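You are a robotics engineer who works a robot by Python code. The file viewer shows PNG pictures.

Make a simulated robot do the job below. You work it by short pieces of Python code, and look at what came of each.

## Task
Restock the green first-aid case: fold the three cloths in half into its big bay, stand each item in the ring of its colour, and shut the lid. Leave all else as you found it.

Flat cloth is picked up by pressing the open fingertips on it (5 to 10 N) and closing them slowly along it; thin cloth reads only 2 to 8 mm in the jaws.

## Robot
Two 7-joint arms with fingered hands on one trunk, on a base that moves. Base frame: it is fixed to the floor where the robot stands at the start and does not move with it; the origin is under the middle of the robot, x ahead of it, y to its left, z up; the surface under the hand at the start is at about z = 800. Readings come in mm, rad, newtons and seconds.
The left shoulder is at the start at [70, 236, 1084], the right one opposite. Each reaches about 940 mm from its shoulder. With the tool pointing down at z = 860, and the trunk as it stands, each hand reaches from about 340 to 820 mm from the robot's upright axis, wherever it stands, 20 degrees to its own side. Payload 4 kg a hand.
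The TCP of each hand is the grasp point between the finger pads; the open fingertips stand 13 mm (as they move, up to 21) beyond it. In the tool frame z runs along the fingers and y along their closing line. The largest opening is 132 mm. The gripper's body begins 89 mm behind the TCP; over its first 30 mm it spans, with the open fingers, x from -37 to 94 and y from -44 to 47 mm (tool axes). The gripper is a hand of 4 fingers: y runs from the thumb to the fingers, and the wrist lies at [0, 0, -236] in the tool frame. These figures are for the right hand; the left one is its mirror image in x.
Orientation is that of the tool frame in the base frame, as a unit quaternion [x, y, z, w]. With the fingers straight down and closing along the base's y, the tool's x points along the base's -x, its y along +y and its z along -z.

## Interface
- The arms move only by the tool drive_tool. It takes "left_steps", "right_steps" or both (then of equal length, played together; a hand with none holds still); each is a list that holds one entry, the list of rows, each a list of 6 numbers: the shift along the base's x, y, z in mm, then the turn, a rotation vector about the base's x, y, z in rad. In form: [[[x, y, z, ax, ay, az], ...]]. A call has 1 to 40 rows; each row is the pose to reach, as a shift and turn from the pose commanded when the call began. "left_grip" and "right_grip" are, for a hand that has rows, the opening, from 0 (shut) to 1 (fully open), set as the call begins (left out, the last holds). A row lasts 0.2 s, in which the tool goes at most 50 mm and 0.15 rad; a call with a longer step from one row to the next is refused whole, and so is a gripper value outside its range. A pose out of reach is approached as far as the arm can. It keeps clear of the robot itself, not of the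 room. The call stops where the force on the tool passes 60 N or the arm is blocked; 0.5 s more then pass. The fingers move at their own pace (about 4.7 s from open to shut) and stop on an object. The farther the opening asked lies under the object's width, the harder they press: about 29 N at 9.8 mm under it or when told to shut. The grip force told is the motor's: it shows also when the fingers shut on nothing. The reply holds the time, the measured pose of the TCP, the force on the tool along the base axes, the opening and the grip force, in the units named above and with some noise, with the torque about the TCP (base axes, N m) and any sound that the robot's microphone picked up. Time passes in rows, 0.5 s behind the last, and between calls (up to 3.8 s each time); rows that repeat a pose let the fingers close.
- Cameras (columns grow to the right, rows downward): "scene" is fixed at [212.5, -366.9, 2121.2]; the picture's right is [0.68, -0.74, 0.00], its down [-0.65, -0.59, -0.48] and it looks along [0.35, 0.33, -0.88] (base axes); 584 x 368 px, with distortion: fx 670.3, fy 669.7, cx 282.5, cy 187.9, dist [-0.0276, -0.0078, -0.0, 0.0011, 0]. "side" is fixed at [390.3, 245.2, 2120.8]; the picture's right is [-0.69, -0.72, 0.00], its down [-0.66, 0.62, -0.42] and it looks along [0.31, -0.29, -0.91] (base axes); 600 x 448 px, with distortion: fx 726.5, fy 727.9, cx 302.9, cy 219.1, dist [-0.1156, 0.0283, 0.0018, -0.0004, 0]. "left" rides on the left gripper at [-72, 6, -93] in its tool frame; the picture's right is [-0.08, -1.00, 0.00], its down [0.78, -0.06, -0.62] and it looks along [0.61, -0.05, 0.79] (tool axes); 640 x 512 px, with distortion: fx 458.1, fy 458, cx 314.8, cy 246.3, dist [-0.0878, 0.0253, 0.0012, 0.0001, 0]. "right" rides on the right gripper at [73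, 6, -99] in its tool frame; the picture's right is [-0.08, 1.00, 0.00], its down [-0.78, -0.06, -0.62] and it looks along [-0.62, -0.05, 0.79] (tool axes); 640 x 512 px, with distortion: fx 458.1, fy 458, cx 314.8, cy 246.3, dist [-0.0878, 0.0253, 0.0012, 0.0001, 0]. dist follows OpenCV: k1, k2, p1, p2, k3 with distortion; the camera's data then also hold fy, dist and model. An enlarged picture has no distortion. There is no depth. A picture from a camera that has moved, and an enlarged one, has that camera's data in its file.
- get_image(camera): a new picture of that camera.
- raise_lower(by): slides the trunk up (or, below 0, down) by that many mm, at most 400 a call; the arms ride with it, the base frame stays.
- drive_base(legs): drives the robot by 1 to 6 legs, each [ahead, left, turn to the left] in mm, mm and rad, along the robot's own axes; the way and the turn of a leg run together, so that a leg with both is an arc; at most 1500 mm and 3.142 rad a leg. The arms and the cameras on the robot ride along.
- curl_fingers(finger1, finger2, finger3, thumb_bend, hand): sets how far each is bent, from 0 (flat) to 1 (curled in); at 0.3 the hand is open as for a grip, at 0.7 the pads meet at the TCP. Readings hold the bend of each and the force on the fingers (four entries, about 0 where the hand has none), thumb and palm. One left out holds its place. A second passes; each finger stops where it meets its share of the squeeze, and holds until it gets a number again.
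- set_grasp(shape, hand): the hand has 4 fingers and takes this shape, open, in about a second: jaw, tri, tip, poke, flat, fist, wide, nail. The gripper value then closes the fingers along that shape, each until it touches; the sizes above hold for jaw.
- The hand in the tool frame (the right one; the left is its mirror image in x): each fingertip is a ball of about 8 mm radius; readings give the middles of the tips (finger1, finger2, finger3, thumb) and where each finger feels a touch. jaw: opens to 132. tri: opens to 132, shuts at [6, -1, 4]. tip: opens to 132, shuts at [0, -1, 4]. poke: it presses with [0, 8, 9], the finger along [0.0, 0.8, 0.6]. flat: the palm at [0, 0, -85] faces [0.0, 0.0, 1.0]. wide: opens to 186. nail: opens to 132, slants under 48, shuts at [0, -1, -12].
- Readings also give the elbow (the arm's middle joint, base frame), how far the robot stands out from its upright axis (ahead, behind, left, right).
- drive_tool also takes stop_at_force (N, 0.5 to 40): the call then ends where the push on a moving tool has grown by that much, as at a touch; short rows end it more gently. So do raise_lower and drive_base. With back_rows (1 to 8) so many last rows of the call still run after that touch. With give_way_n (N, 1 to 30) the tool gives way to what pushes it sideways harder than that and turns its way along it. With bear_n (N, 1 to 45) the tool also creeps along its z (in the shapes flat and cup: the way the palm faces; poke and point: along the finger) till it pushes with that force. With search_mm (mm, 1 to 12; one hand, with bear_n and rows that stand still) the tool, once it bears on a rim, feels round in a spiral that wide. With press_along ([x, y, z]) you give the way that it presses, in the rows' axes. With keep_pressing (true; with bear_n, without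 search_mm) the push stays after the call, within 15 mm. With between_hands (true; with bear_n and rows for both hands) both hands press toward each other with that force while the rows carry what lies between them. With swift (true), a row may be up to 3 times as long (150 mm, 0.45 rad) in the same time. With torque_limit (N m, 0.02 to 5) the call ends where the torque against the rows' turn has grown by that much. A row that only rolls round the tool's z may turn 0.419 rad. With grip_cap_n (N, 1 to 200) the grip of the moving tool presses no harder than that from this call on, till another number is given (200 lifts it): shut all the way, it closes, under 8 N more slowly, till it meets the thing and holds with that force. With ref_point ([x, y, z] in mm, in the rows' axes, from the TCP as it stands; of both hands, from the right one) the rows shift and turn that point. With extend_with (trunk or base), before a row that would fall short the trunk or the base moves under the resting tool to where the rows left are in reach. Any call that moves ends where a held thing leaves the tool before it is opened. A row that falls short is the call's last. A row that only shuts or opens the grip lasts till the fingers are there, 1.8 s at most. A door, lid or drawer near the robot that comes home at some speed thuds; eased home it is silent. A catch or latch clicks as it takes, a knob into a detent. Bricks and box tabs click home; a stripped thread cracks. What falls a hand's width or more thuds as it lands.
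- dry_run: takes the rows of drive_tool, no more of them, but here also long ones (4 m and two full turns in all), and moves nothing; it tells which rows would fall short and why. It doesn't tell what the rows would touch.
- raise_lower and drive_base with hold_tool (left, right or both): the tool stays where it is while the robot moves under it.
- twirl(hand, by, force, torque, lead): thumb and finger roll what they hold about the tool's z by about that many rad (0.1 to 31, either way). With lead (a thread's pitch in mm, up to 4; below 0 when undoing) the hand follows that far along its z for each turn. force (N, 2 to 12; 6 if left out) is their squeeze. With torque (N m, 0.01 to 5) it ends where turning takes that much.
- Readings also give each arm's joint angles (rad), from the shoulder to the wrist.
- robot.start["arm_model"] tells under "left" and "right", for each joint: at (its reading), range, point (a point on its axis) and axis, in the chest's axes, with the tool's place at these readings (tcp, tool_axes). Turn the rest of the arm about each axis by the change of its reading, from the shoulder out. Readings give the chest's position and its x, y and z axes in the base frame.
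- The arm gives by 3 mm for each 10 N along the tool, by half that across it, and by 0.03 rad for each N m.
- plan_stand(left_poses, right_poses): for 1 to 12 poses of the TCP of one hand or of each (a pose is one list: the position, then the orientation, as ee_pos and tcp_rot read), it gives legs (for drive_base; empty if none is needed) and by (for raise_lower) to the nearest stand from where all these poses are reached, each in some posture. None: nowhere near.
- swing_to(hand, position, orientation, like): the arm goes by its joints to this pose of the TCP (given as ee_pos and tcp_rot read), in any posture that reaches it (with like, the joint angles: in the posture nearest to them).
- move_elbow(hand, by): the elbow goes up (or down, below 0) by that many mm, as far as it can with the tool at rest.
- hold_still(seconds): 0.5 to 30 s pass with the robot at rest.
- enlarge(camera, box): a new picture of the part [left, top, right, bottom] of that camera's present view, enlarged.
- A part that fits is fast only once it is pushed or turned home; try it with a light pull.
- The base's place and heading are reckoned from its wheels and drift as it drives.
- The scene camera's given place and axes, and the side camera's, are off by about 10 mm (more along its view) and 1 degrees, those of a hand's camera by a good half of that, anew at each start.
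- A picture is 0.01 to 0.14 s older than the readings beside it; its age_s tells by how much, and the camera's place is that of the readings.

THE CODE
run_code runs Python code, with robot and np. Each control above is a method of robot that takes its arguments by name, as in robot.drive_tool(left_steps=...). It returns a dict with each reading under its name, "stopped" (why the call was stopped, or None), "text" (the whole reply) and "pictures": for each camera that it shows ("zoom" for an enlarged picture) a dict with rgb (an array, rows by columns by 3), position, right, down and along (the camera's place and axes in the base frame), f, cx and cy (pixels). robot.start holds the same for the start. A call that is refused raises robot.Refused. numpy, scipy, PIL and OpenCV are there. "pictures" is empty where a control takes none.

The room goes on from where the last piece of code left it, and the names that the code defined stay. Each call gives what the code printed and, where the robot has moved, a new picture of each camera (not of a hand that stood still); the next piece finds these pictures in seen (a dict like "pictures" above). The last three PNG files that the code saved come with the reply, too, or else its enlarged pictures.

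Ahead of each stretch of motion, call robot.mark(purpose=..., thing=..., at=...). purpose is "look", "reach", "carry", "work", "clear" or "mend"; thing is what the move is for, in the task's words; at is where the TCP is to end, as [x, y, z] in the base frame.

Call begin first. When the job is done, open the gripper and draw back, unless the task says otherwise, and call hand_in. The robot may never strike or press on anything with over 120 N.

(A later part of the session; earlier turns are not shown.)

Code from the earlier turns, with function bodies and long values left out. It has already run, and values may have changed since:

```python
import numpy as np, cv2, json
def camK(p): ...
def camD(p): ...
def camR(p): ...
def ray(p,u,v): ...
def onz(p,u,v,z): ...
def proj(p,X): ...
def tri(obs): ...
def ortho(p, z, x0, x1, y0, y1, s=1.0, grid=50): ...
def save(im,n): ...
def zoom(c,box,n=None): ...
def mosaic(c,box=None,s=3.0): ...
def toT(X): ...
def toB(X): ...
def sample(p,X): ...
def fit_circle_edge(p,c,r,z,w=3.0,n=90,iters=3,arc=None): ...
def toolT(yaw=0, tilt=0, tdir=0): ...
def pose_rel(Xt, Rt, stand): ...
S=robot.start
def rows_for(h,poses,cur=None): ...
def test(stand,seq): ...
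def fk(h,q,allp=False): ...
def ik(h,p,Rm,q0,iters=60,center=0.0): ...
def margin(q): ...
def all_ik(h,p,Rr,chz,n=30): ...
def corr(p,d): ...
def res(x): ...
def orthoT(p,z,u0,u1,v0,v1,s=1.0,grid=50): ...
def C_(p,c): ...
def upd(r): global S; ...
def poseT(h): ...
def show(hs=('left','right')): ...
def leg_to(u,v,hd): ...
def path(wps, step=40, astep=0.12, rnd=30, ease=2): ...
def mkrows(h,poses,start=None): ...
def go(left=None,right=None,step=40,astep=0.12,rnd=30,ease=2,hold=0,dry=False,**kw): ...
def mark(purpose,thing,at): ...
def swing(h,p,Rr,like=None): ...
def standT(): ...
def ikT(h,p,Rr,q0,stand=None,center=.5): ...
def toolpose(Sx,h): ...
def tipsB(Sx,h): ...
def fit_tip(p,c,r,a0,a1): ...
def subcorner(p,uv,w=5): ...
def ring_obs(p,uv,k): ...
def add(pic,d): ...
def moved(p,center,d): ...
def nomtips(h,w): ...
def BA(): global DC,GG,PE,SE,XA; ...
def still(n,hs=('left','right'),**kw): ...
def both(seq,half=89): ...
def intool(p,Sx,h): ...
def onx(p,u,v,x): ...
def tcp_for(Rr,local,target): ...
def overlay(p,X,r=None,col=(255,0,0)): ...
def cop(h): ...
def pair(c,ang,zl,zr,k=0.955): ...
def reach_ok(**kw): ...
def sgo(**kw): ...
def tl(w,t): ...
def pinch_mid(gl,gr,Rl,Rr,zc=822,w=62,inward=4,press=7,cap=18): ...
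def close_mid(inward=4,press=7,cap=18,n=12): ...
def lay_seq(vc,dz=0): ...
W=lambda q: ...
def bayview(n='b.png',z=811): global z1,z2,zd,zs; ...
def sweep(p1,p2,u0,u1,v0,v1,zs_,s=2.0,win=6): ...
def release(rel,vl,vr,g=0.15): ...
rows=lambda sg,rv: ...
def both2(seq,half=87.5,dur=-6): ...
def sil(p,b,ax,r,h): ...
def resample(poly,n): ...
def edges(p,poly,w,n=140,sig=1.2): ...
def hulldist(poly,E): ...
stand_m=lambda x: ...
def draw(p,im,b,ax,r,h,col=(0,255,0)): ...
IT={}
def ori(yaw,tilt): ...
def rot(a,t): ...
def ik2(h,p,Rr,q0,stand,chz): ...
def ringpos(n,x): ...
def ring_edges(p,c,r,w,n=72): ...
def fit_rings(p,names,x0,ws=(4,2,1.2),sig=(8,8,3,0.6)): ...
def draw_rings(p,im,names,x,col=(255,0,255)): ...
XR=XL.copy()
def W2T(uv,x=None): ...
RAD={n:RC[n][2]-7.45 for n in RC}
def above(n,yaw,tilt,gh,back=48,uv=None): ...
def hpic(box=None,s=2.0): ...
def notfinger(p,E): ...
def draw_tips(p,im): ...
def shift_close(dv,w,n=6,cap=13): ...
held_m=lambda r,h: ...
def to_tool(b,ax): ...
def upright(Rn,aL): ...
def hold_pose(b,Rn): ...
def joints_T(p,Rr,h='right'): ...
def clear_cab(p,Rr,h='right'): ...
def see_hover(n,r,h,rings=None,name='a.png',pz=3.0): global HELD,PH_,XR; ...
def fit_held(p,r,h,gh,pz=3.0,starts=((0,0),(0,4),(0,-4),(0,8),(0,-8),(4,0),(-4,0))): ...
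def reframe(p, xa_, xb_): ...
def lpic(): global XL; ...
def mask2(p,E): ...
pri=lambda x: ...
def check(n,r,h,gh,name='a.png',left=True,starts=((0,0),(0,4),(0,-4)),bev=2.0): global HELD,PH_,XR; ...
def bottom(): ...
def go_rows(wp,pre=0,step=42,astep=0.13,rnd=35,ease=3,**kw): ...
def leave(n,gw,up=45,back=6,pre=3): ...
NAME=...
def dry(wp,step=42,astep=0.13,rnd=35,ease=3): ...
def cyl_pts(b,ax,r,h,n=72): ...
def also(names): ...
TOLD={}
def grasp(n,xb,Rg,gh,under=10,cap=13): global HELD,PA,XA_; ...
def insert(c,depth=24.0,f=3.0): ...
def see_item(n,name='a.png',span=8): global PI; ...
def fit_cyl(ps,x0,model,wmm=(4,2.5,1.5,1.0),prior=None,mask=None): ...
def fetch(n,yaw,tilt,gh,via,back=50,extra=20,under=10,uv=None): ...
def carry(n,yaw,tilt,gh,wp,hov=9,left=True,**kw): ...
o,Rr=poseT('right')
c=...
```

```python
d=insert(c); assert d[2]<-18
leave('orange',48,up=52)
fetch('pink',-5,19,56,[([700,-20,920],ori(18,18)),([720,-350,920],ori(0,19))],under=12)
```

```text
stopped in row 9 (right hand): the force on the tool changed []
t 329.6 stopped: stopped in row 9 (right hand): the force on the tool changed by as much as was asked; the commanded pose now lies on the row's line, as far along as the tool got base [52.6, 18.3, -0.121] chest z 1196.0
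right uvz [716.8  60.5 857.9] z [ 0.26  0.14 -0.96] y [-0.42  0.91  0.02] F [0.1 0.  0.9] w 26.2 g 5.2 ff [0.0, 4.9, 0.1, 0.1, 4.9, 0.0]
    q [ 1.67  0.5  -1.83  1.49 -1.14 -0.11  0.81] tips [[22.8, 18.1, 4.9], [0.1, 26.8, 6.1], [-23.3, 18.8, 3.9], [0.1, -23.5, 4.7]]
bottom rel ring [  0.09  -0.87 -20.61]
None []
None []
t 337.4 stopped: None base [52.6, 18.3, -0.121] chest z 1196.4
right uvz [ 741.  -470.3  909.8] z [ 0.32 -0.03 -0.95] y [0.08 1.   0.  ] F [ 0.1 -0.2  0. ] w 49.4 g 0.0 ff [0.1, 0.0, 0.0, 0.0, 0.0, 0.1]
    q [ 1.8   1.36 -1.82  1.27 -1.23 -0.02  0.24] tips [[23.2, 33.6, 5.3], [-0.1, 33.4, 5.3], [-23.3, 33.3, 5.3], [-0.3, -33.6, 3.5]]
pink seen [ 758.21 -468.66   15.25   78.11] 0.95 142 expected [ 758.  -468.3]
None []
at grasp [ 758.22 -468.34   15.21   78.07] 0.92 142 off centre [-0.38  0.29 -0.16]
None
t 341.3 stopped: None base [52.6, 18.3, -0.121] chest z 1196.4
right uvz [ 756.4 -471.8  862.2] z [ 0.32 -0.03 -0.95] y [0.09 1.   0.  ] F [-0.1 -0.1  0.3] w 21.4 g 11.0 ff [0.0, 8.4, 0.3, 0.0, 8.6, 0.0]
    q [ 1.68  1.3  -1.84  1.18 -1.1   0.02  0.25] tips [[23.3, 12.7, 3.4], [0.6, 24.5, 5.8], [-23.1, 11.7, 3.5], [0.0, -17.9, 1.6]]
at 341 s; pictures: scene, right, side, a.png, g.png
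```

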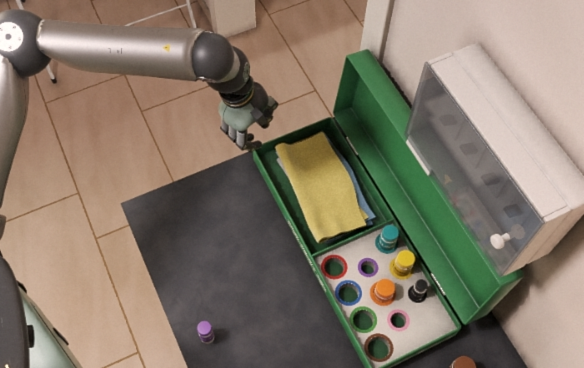

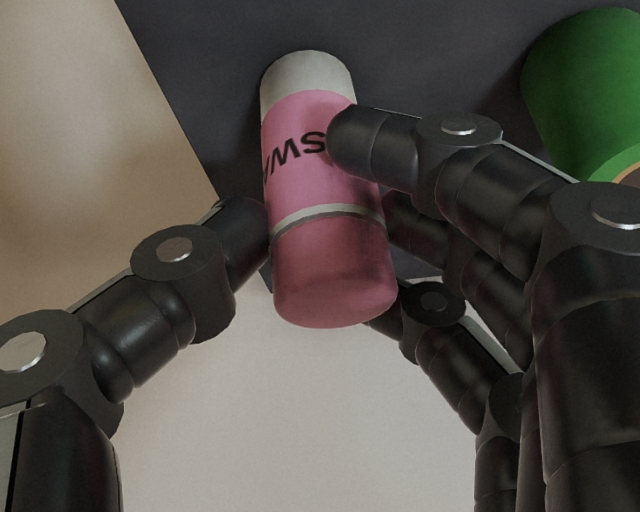

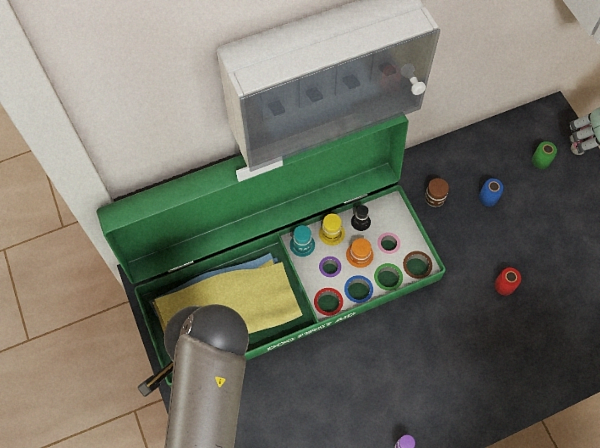

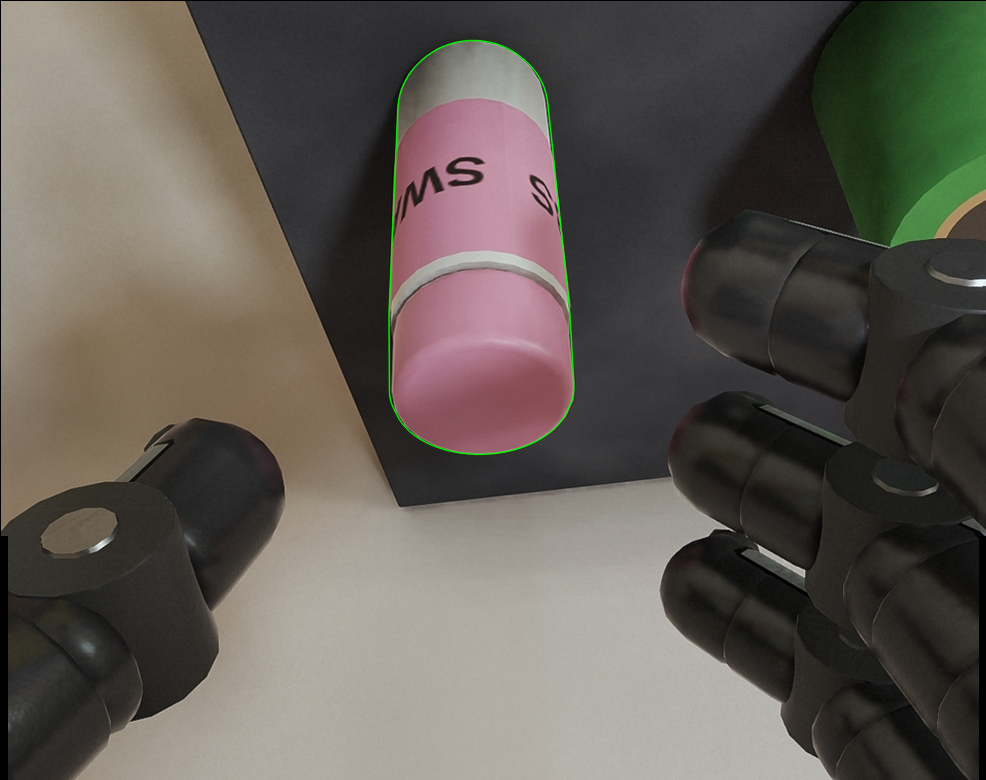

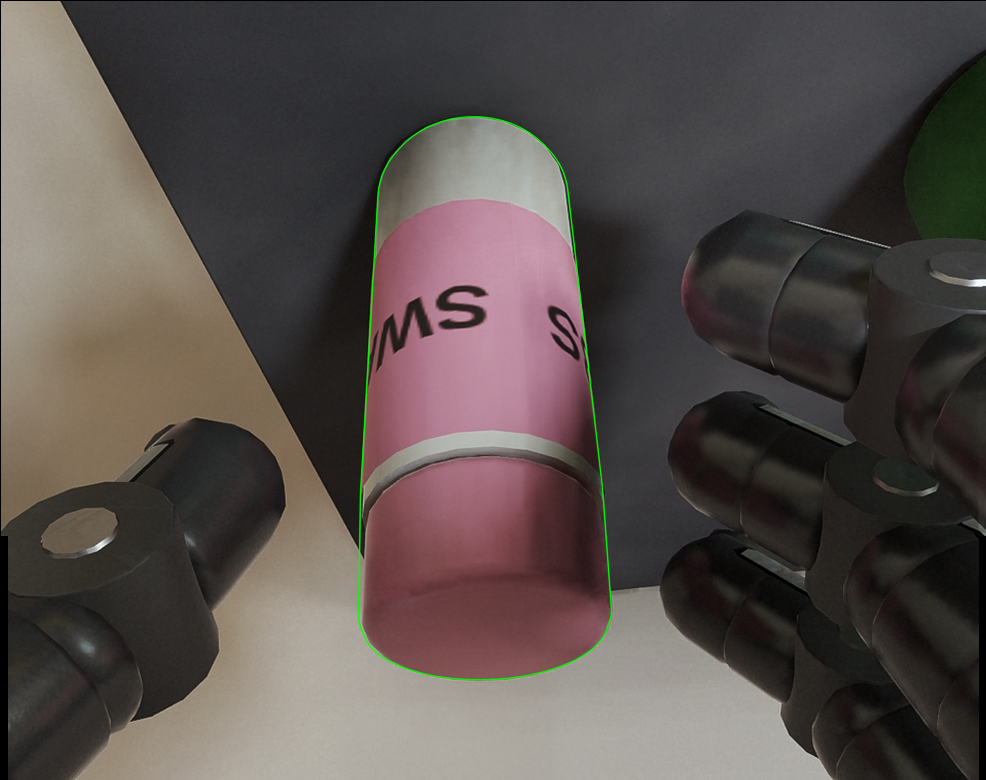

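```python
o,Rr=poseT('right')
c=carry('pink',25,19,56,[(o+[-3,0,35],Rr),hold_pose([725,-445,862],ori(-3,19)),hold_pose([680,-290,868],ori(6,19)),hold_pose([695,-60,868],ori(21,19)),hold_pose([712,-8,864],ori(25,19))])
```

```text
[(377, 366, np.float64(0.35)), (372, 353, np.float64(0.26)), (265, 246, np.float64(0.23)), (121, 115, np.float64(0.39)), (97, 96, np.float64(0.43)), (99, 95, np.float64(0.44)), (100, 99, np.float64(0.45))]
None []
t 346.7 stopped: None base [52.6, 18.3, -0.121] chest z 1195.8
right uvz [717.6   0.9 897.4] z [ 0.29  0.14 -0.95] y [-0.43  0.91 -0.  ] F [0. 0. 0.] w 20.8 g 8.8 ff [0.0, 6.8, 0.0, 0.0, 6.8, 0.0]
    q [ 1.72  0.68 -1.79  1.64 -1.2  -0.13  0.77] tips [[22.9, 14.8, 3.1], [-0.2, 22.8, 6.9], [-23.6, 13.0, 4.0], [0.4, -20.0, 2.6]]
single [718.39   3.3  837.03  -0.62   5.23] 0.98 87
two    [718.51   3.36 836.89  -0.76   5.1 ] 0.94 157
rings [-1.95 -5.15 -1.69  0.08] 81 86 {'purple': 13, 'pink': 51, 'blue': 7, 'green': 11}
ring [716.3    4.15 827.01] error [ 2.21 -0.79  9.89] lean % [-0.8  5.1]
at 347 s; pictures: scene, right, side, a.png
```

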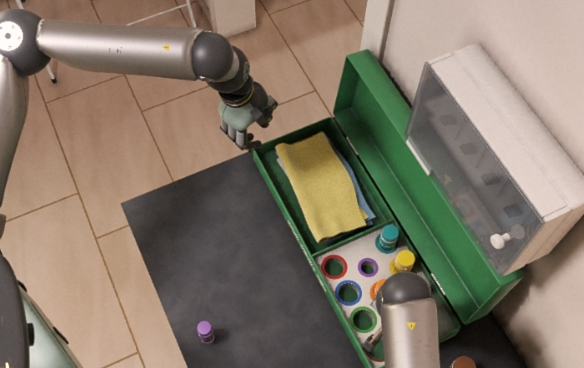

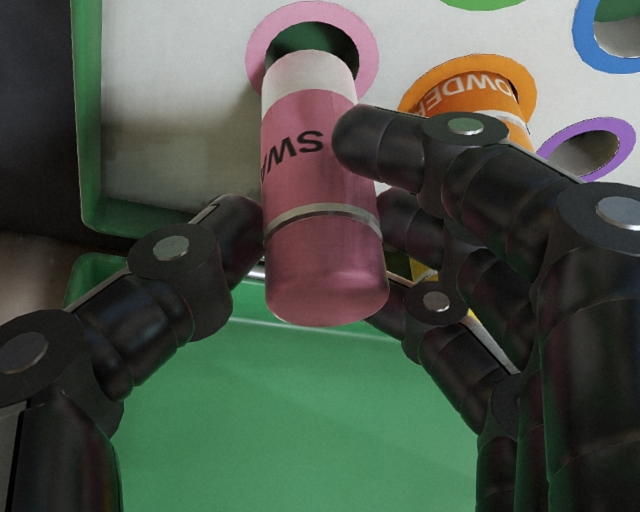

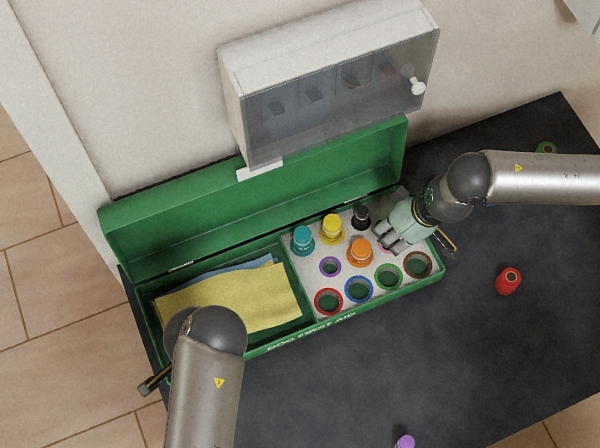

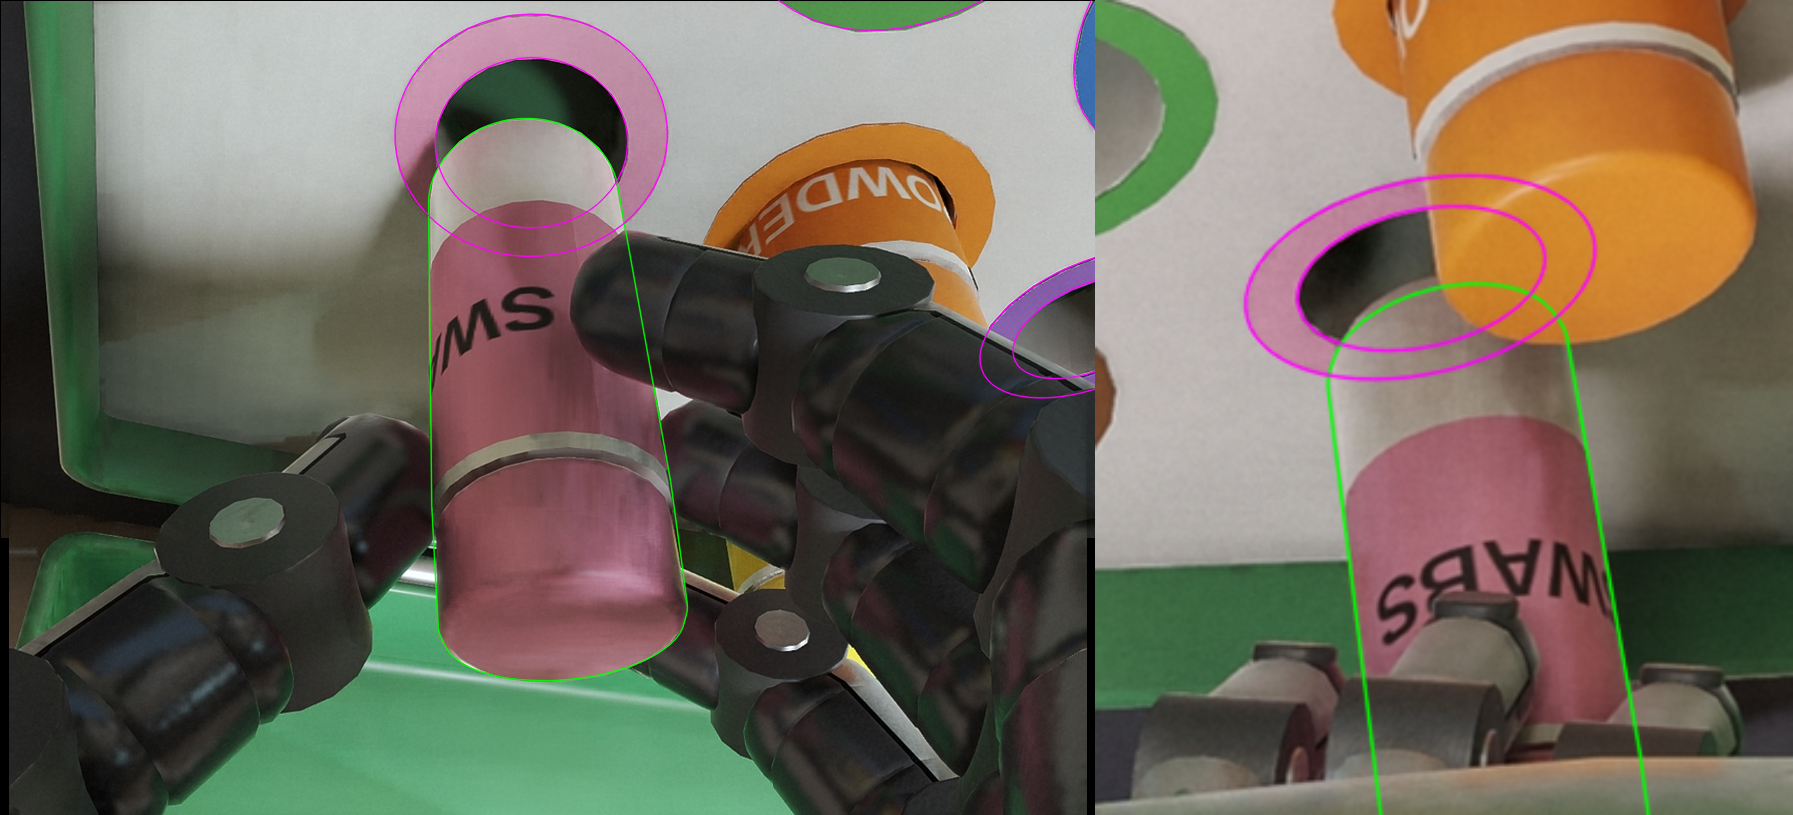

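```python
d=insert(c)
mp=C_(mosaic('scene',[185,305,230,355],6),'scene')
x,q,m=max([fit_cyl([mp],[364+a_,147+b_,14,h],stand_m,prior=lambda x:np.array([(x[2]-14)*3])) for a_,b_,h in ((0,0,63),(0,0,58),(0,0,68),(3,3,63),(-3,-3,63))],key=lambda t:t[1]*t[2]); print(x,q,m)
im=mp['rgb'].copy(); draw(mp,im,*stand_m(x)); save(im,'a.png'); IT['purple']=x
```

```text
stopped in row 9 (right hand): the force on the tool changed []
t 349.3 stopped: stopped in row 9 (right hand): the force on the tool changed by as much as was asked; the commanded pose now lies on the row's line, as far along as the tool got base [52.6, 18.3, -0.121] chest z 1199.8
right uvz [714.8  -1.3 866.9] z [ 0.28  0.18 -0.94] y [-0.42  0.9   0.05] F [ 0.3 -0.2  1.3] w 20.8 g 9.1 ff [0.0, 7.2, 0.0, 0.0, 7.3, 0.0]
    q [ 1.65  0.72 -1.8   1.65 -1.1  -0.15  0.73] tips [[22.9, 14.8, 3.1], [-0.2, 22.8, 6.9], [-23.6, 13.0, 4.0], [0.4, -20.0, 2.6]]
bottom rel ring [ -1.24   0.11 -20.42]
[364.26 147.07  14.12  63.85] 0.9645390070921985 141
at 349 s; pictures: scene, right, side, a.png
```

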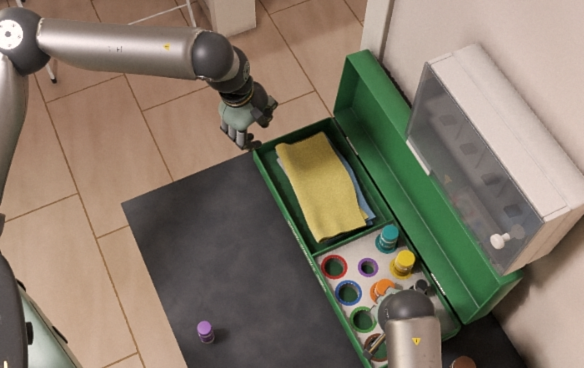

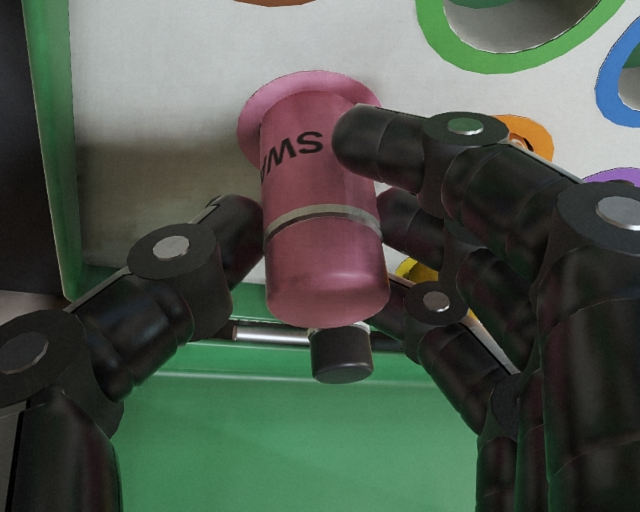

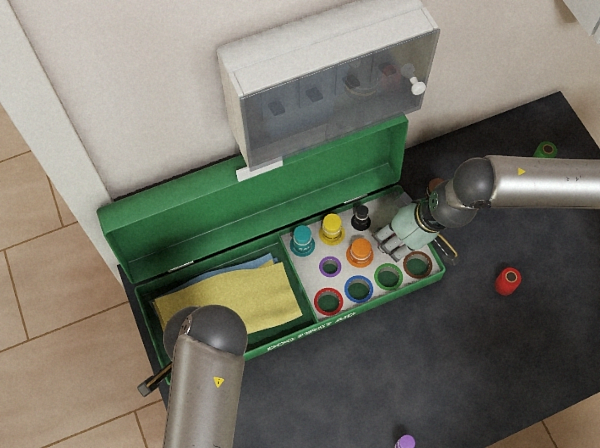

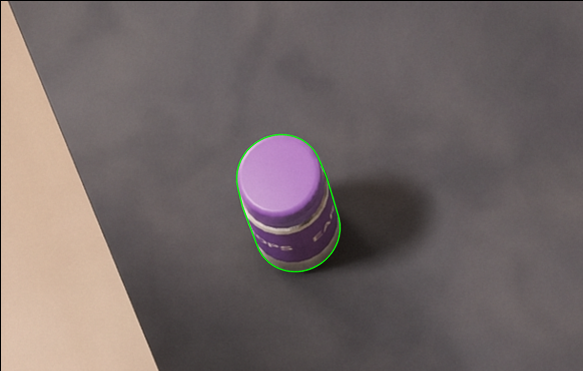

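```python
leave('pink',40,up=48)
via=lambda yaw,t:[([520,90,915],ori((25+yaw)/2,t))]
ch=None
for yaw,t in [(45,14),(55,14),(35,14),(45,8)]:
    p,Rr=above('purple',yaw,t,54,back=48); pg,_=above('purple',yaw,t,54,back=0)
    s_=dry(via(yaw,t)+[(p,Rr),(pg,Rr)]); print(yaw,t,s_,round(joints_T(p,Rr)[2],2))
    if s_=='ok' and ch is None: ch=(yaw,t)
fetch('purple',*ch,54,via(*ch),back=48,under=11.5,uv=W2T(IT['purple']))
```

```text
None []
45 14 ok 0.11
55 14 ok 0.11
35 14 ok 0.13
45 8 ok 0.21
None []
t 355.9 stopped: None base [52.6, 18.3, -0.121] chest z 1200.5
right uvz [355.5 131.3 907.4] z [ 0.17  0.17 -0.97] y [-0.71  0.71 -0.  ] F [0.2 0.2 0. ] w 46.9 g 0.1 ff [0.1, 0.0, 0.0, 0.0, 0.0, 0.1]
    q [ 1.94  0.1  -1.8   2.4  -1.22 -0.13  1.75] tips [[23.1, 31.5, 5.6], [-0.3, 32.4, 5.3], [-23.5, 31.4, 5.3], [-0.4, -32.9, 4.1]]
purple seen [363.75 146.81  14.07  64.24] 0.97 142 expected [360.3 140.7]
None []
at grasp [363.45 146.57  13.92  64.34] 0.87 142 off centre [ 0.68 -0.43 -0.85]
None
t 360.0 stopped: None base [52.6, 18.3, -0.121] chest z 1200.5
right uvz [365.5 143.2 860.7] z [ 0.17  0.17 -0.97] y [-0.71  0.71  0.  ] F [ 0.2 -0.   1.4] w 19.1 g 8.0 ff [0.0, 6.3, 0.0, 0.0, 6.6, 0.0]
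    q [ 1.83  0.07 -1.9   2.3  -1.19 -0.25  1.66] tips [[23.2, 13.1, 2.8], [0.6, 22.0, 5.7], [-23.3, 13.0, 2.4], [-0.5, -17.2, 3.0]]
at 360 s; pictures: scene, right, side, a.png, g.png
```

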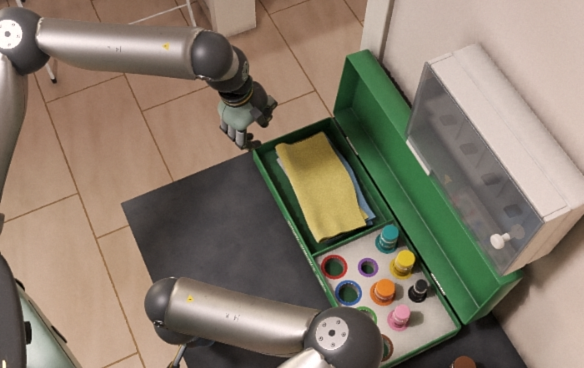

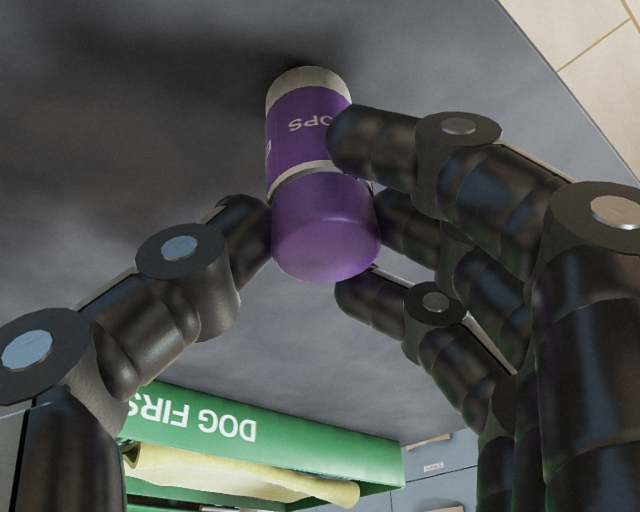

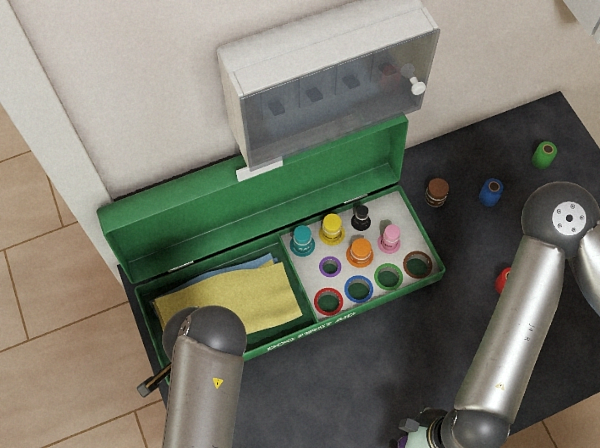

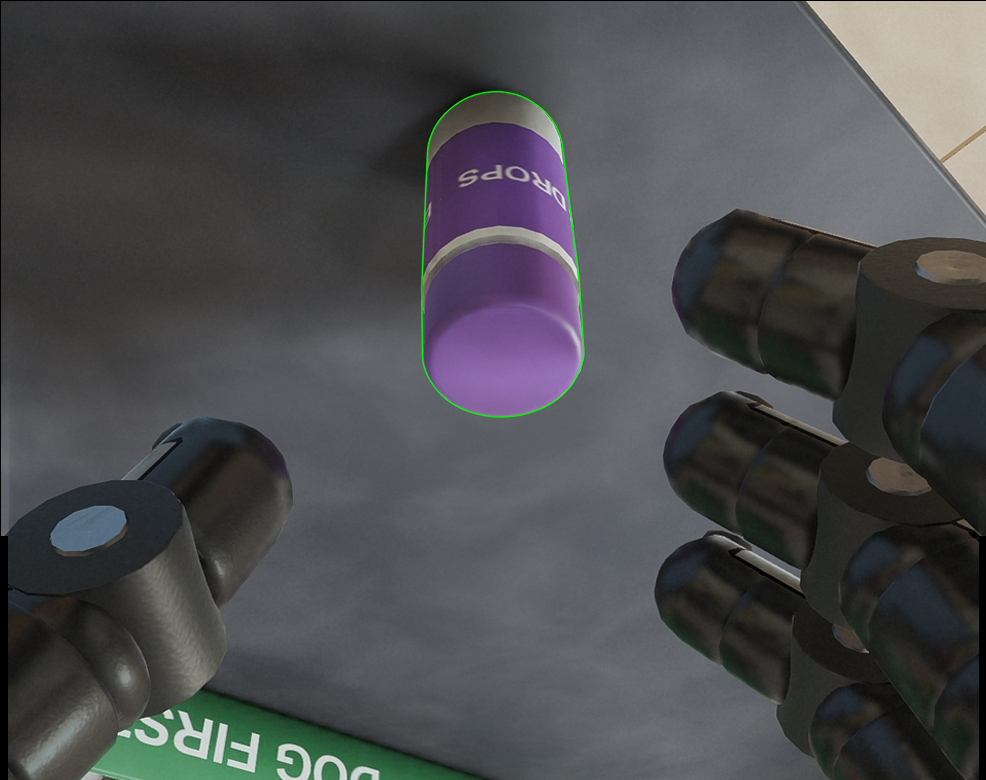

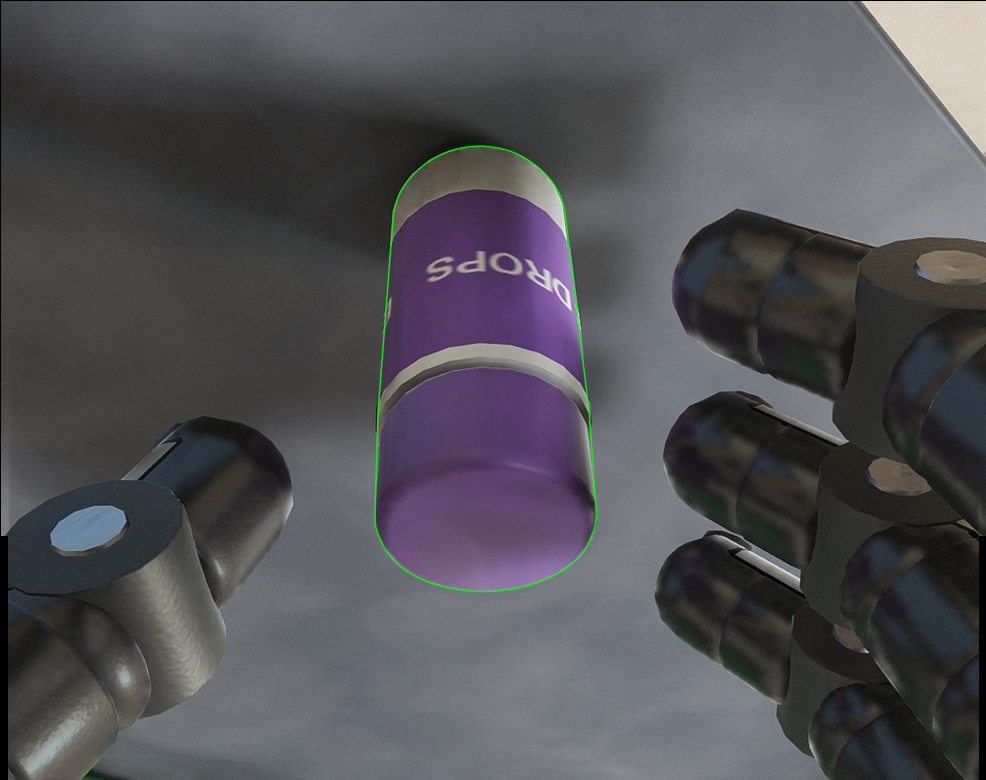

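```python
o,Rr=poseT('right')
c=carry('purple',30,14,54,[(o+[3,0,30],Rr),hold_pose([450,140,866],ori(41,14)),hold_pose([690,130,866],ori(30,14))])
```

```text
[(420, 419, np.float64(0.19)), (343, 335, np.float64(0.32)), (143, 102, np.float64(0.43)), (130, 80, np.float64(0.43)), (132, 83, np.float64(0.44))]
None []
t 363.9 stopped: None base [52.6, 18.3, -0.121] chest z 1200.4
right uvz [716.3 124.5 894.1] z [ 0.21  0.13 -0.97] y [-0.5   0.87  0.01] F [ 0.2  0.1 -0.2] w 18.4 g 5.2 ff [0.1, 5.0, 0.0, 0.0, 5.0, 0.1]
    q [ 1.82  0.27 -2.03  1.33 -1.07  0.15  0.84] tips [[23.2, 14.9, 4.1], [-0.1, 21.4, 6.9], [-23.3, 14.8, 4.4], [-0.8, -18.7, 4.1]]
single [715.87 126.77 835.26  -1.56   1.23] 1.0 78
two    [716.21 127.03 834.29  -0.08   1.33] 0.9 163
rings [-0.73 -5.08 -0.2   0.03] 72 75 {'purple': 44, 'red': 27}
ring [716.9  128.22 828.5 ] error [-0.69 -1.2   5.79] lean % [-0.1  1.3]
at 364 s; pictures: scene, right, side, a.png
```

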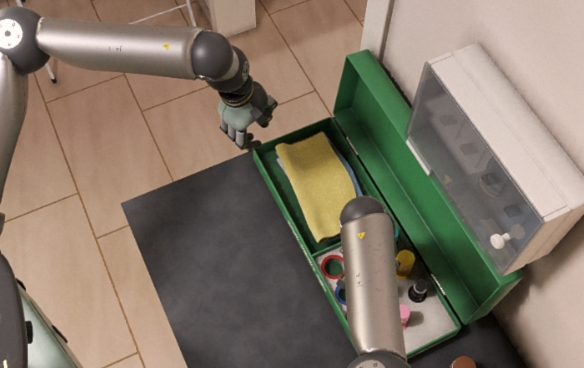

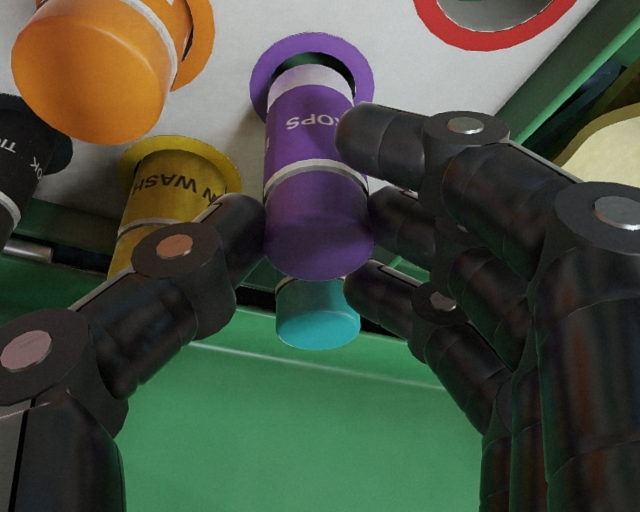

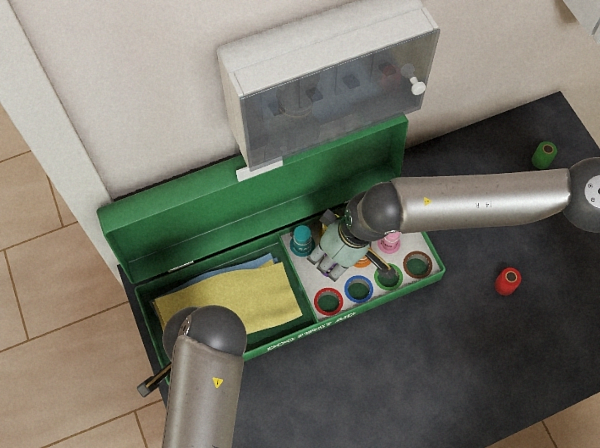

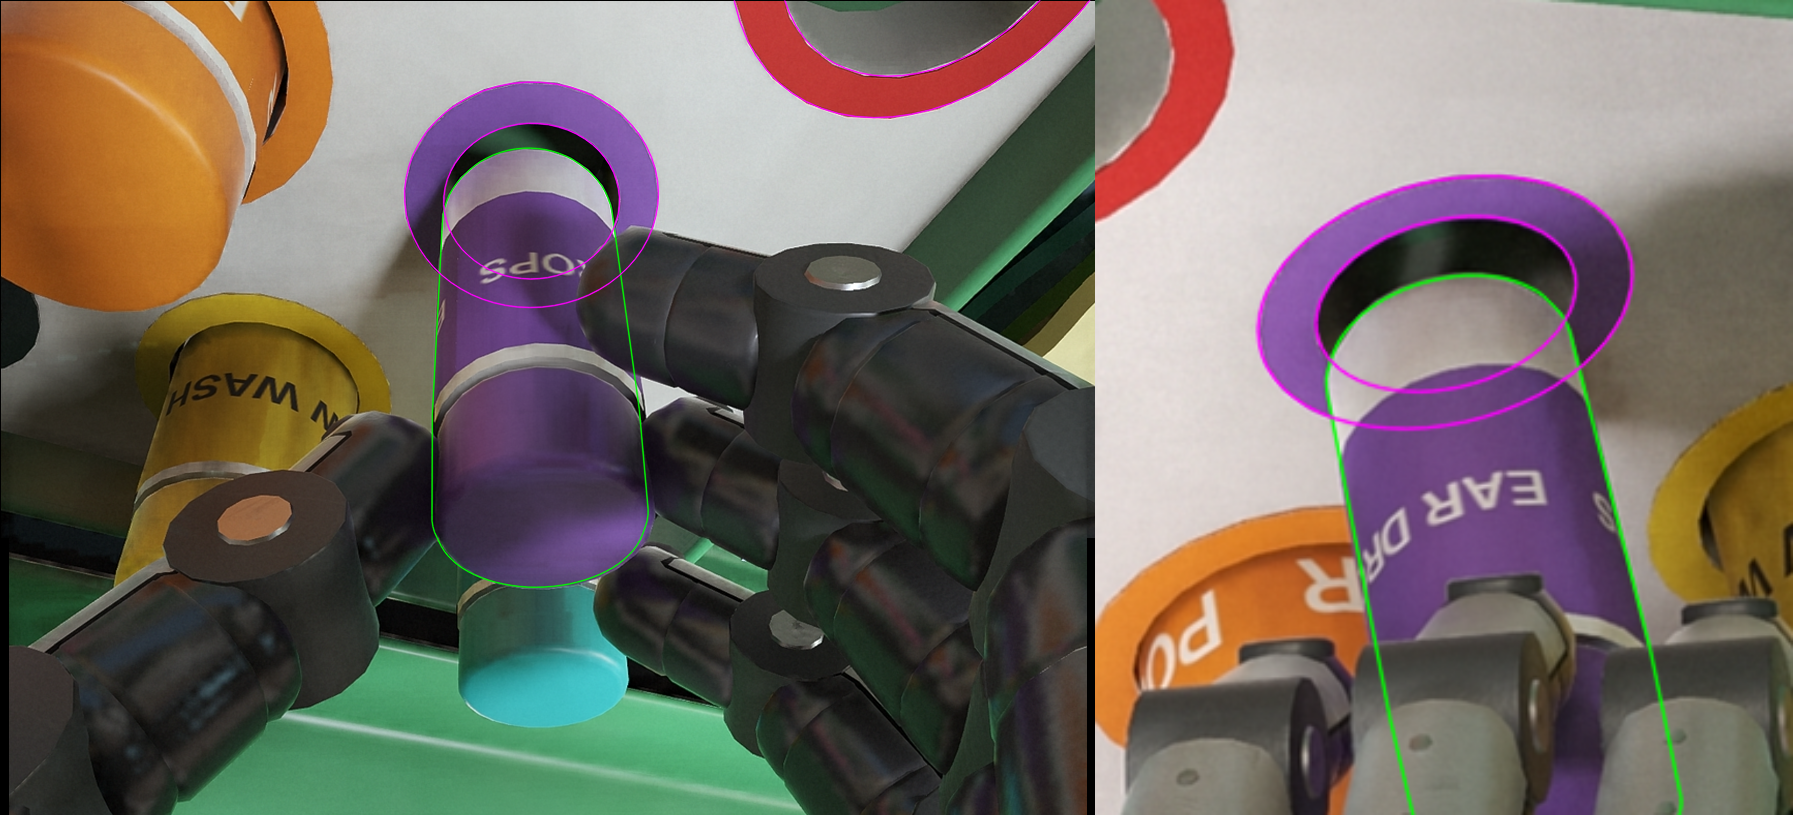

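```python
d=insert(c); assert d[2]<-18
leave('purple',38,up=52)
via=[([690,20,922],ori(28,10)),([745,-115,915],ori(25,3))]
p,Rr=above('brown',25,2,39,back=48); pg,_=above('brown',25,2,39,back=0)
print(dry(via+[(p,Rr),(pg,Rr)]),[clear_cab(*w) for w in via+[(p,Rr),(pg,Rr),(pg+[0,0,40],Rr)]])
```

```text
stopped in row 9 (right hand): the force on the tool changed []
t 366.5 stopped: stopped in row 9 (right hand): the force on the tool changed by as much as was asked; the commanded pose now lies on the row's line, as far along as the tool got base [52.6, 18.3, -0.121] chest z 1200.4
right uvz [717.6 125.9 867. ] z [ 0.21  0.14 -0.97] y [-0.5   0.87  0.02] F [ 0.4 -0.5  1.2] w 18.1 g 4.7 ff [0.0, 4.2, 0.1, 0.0, 4.7, 0.1]
    q [ 1.77  0.27 -2.03  1.31 -1.03  0.12  0.83] tips [[23.2, 14.9, 4.1], [-0.1, 21.4, 6.9], [-23.3, 14.8, 4.4], [-0.8, -18.7, 4.1]]
bottom rel ring [  0.41   0.87 -21.27]
None []
ok [(89, 95, np.float64(0.39)), (42, 39, np.float64(0.29)), (26, 28, np.float64(0.28)), (45, 25, np.float64(0.32)), (27, 26, np.float64(0.28))]
at 369 s; pictures: scene, right, side
```

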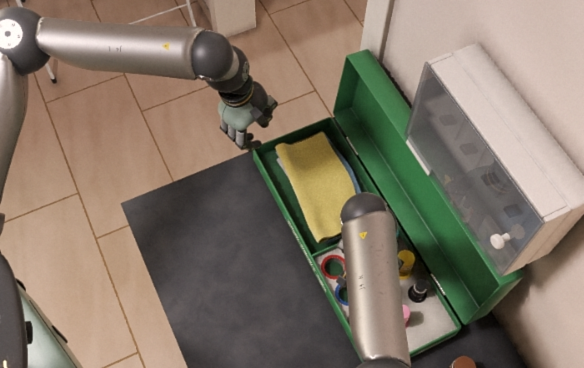

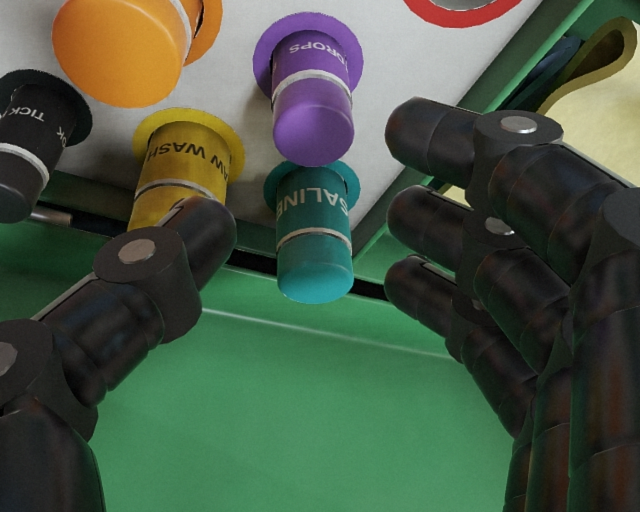

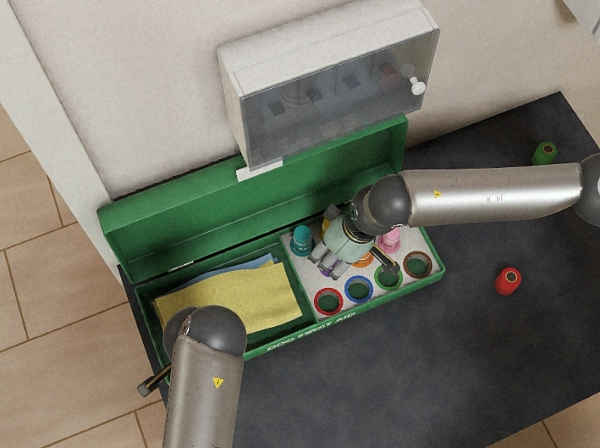

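```python
fetch('brown',25,4,39,[([685,10,922],ori(28,11)),([725,-125,912],ori(25,5))],back=46,extra=18,under=12)
```

```text
None []
t 372.7 stopped: None base [52.6, 18.3, -0.121] chest z 1200.8
right uvz [ 776.2 -138.   890.7] z [ 0.07  0.03 -1.  ] y [-0.43  0.9  -0.  ] F [-0.1 -0.1 -0.1] w 59.2 g 0.0 ff [0.1, 0.0, 0.1, 0.0, 0.0, 0.0]
    q [ 1.86  0.6  -2.19  1.16 -1.18  0.37  0.38] tips [[23.3, 38.2, 4.4], [0.5, 38.0, 4.8], [-23.1, 38.4, 5.4], [-0.3, -38.9, 4.4]]
brown seen [ 777.59 -133.56   21.08   48.75] 0.98 142 expected [ 778.5 -134.3]
None []
at grasp [ 777.47 -133.13   21.03   48.95] 0.96 142 off centre [-0.09  0.51 -0.31]
None
t 376.9 stopped: None base [52.6, 18.3, -0.121] chest z 1202.5
right uvz [ 779.  -136.3  845.3] z [ 0.06  0.03 -1.  ] y [-0.42  0.91 -0.  ] F [ 0.2 -0.3  0.9] w 32.9 g 9.4 ff [0.0, 5.0, 0.0, 0.0, 5.4, 0.0]
    q [ 1.75  0.59 -2.13  1.09 -1.15  0.31  0.36] tips [[22.9, 19.4, 3.8], [0.5, 27.1, 6.0], [-22.2, 20.0, 4.6], [-0.3, -25.4, 2.6]]
at 377 s; pictures: scene, right, side, a.png, g.png
```

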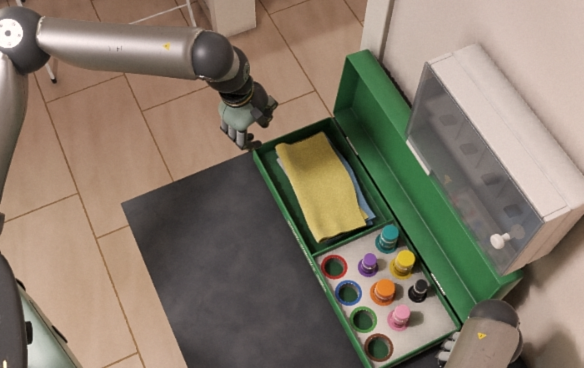

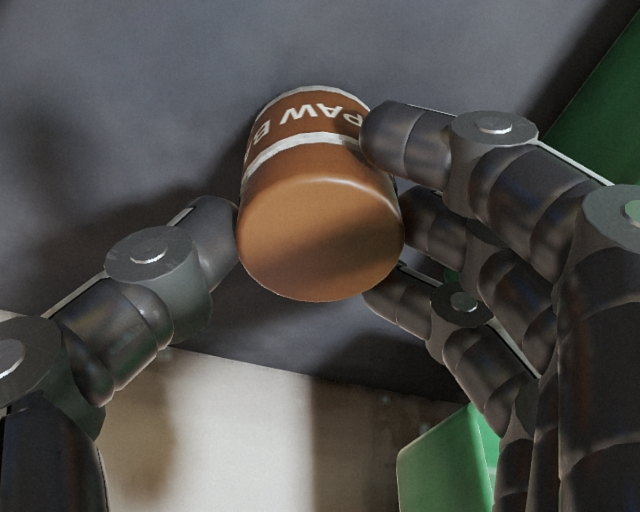

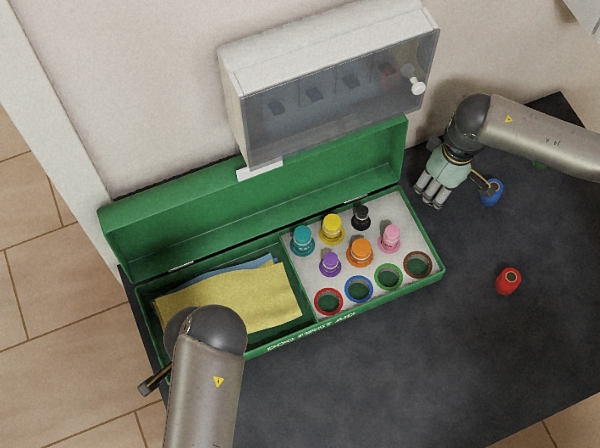

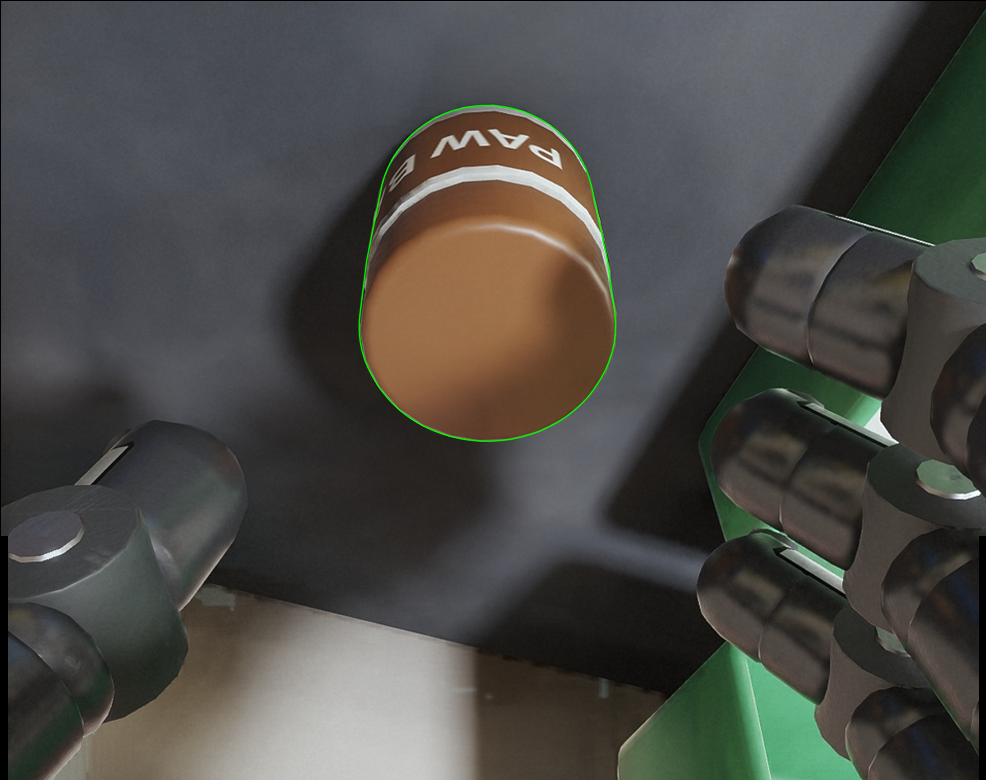

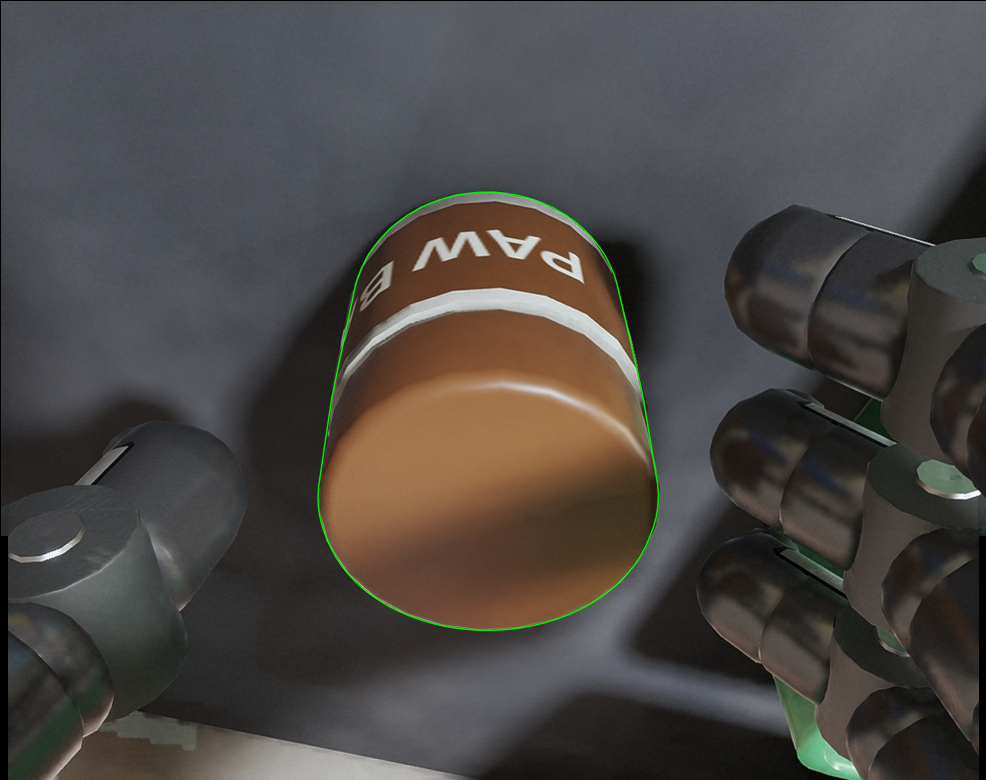

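```python
o,Rr=poseT('right')
c=carry('brown',25,4,39,[(o+[-8,-2,30],Rr),hold_pose([735,-132,863],ori(25,4)),hold_pose([656,-34,864],ori(25,4))],left=False)
```

```text
[(48, 42, np.float64(0.32)), (65, 62, np.float64(0.3)), (100, 112, np.float64(0.35)), (105, 114, np.float64(0.36)), (105, 114, np.float64(0.36))]
None []
t 379.5 stopped: None base [52.6, 18.3, -0.121] chest z 1200.6
right uvz [656.4 -30.2 881.2] z [ 0.06  0.03 -1.  ] y [-0.43  0.9  -0.  ] F [ 0.   0.  -0.3] w 31.9 g 5.8 ff [0.0, 5.0, 0.1, 0.1, 5.0, 0.1]
    q [ 1.84  0.63 -1.99  1.66 -1.24  0.14  0.83] tips [[22.9, 19.4, 3.8], [0.5, 27.1, 6.0], [-22.2, 20.0, 4.6], [0.3, -25.7, 3.4]]
single [655.14 -27.48 837.69  -2.92   1.8 ] 0.94 79
rings [ 0.33 -4.39 -5.07  0.06] 33 41 {'blue': 4, 'green': 11, 'brown': 22}
ring [656.83 -26.43 823.63] error [-1.69 -1.05 14.07] lean % [-2.9  1.8]
at 380 s; pictures: scene, right, side, a.png
```

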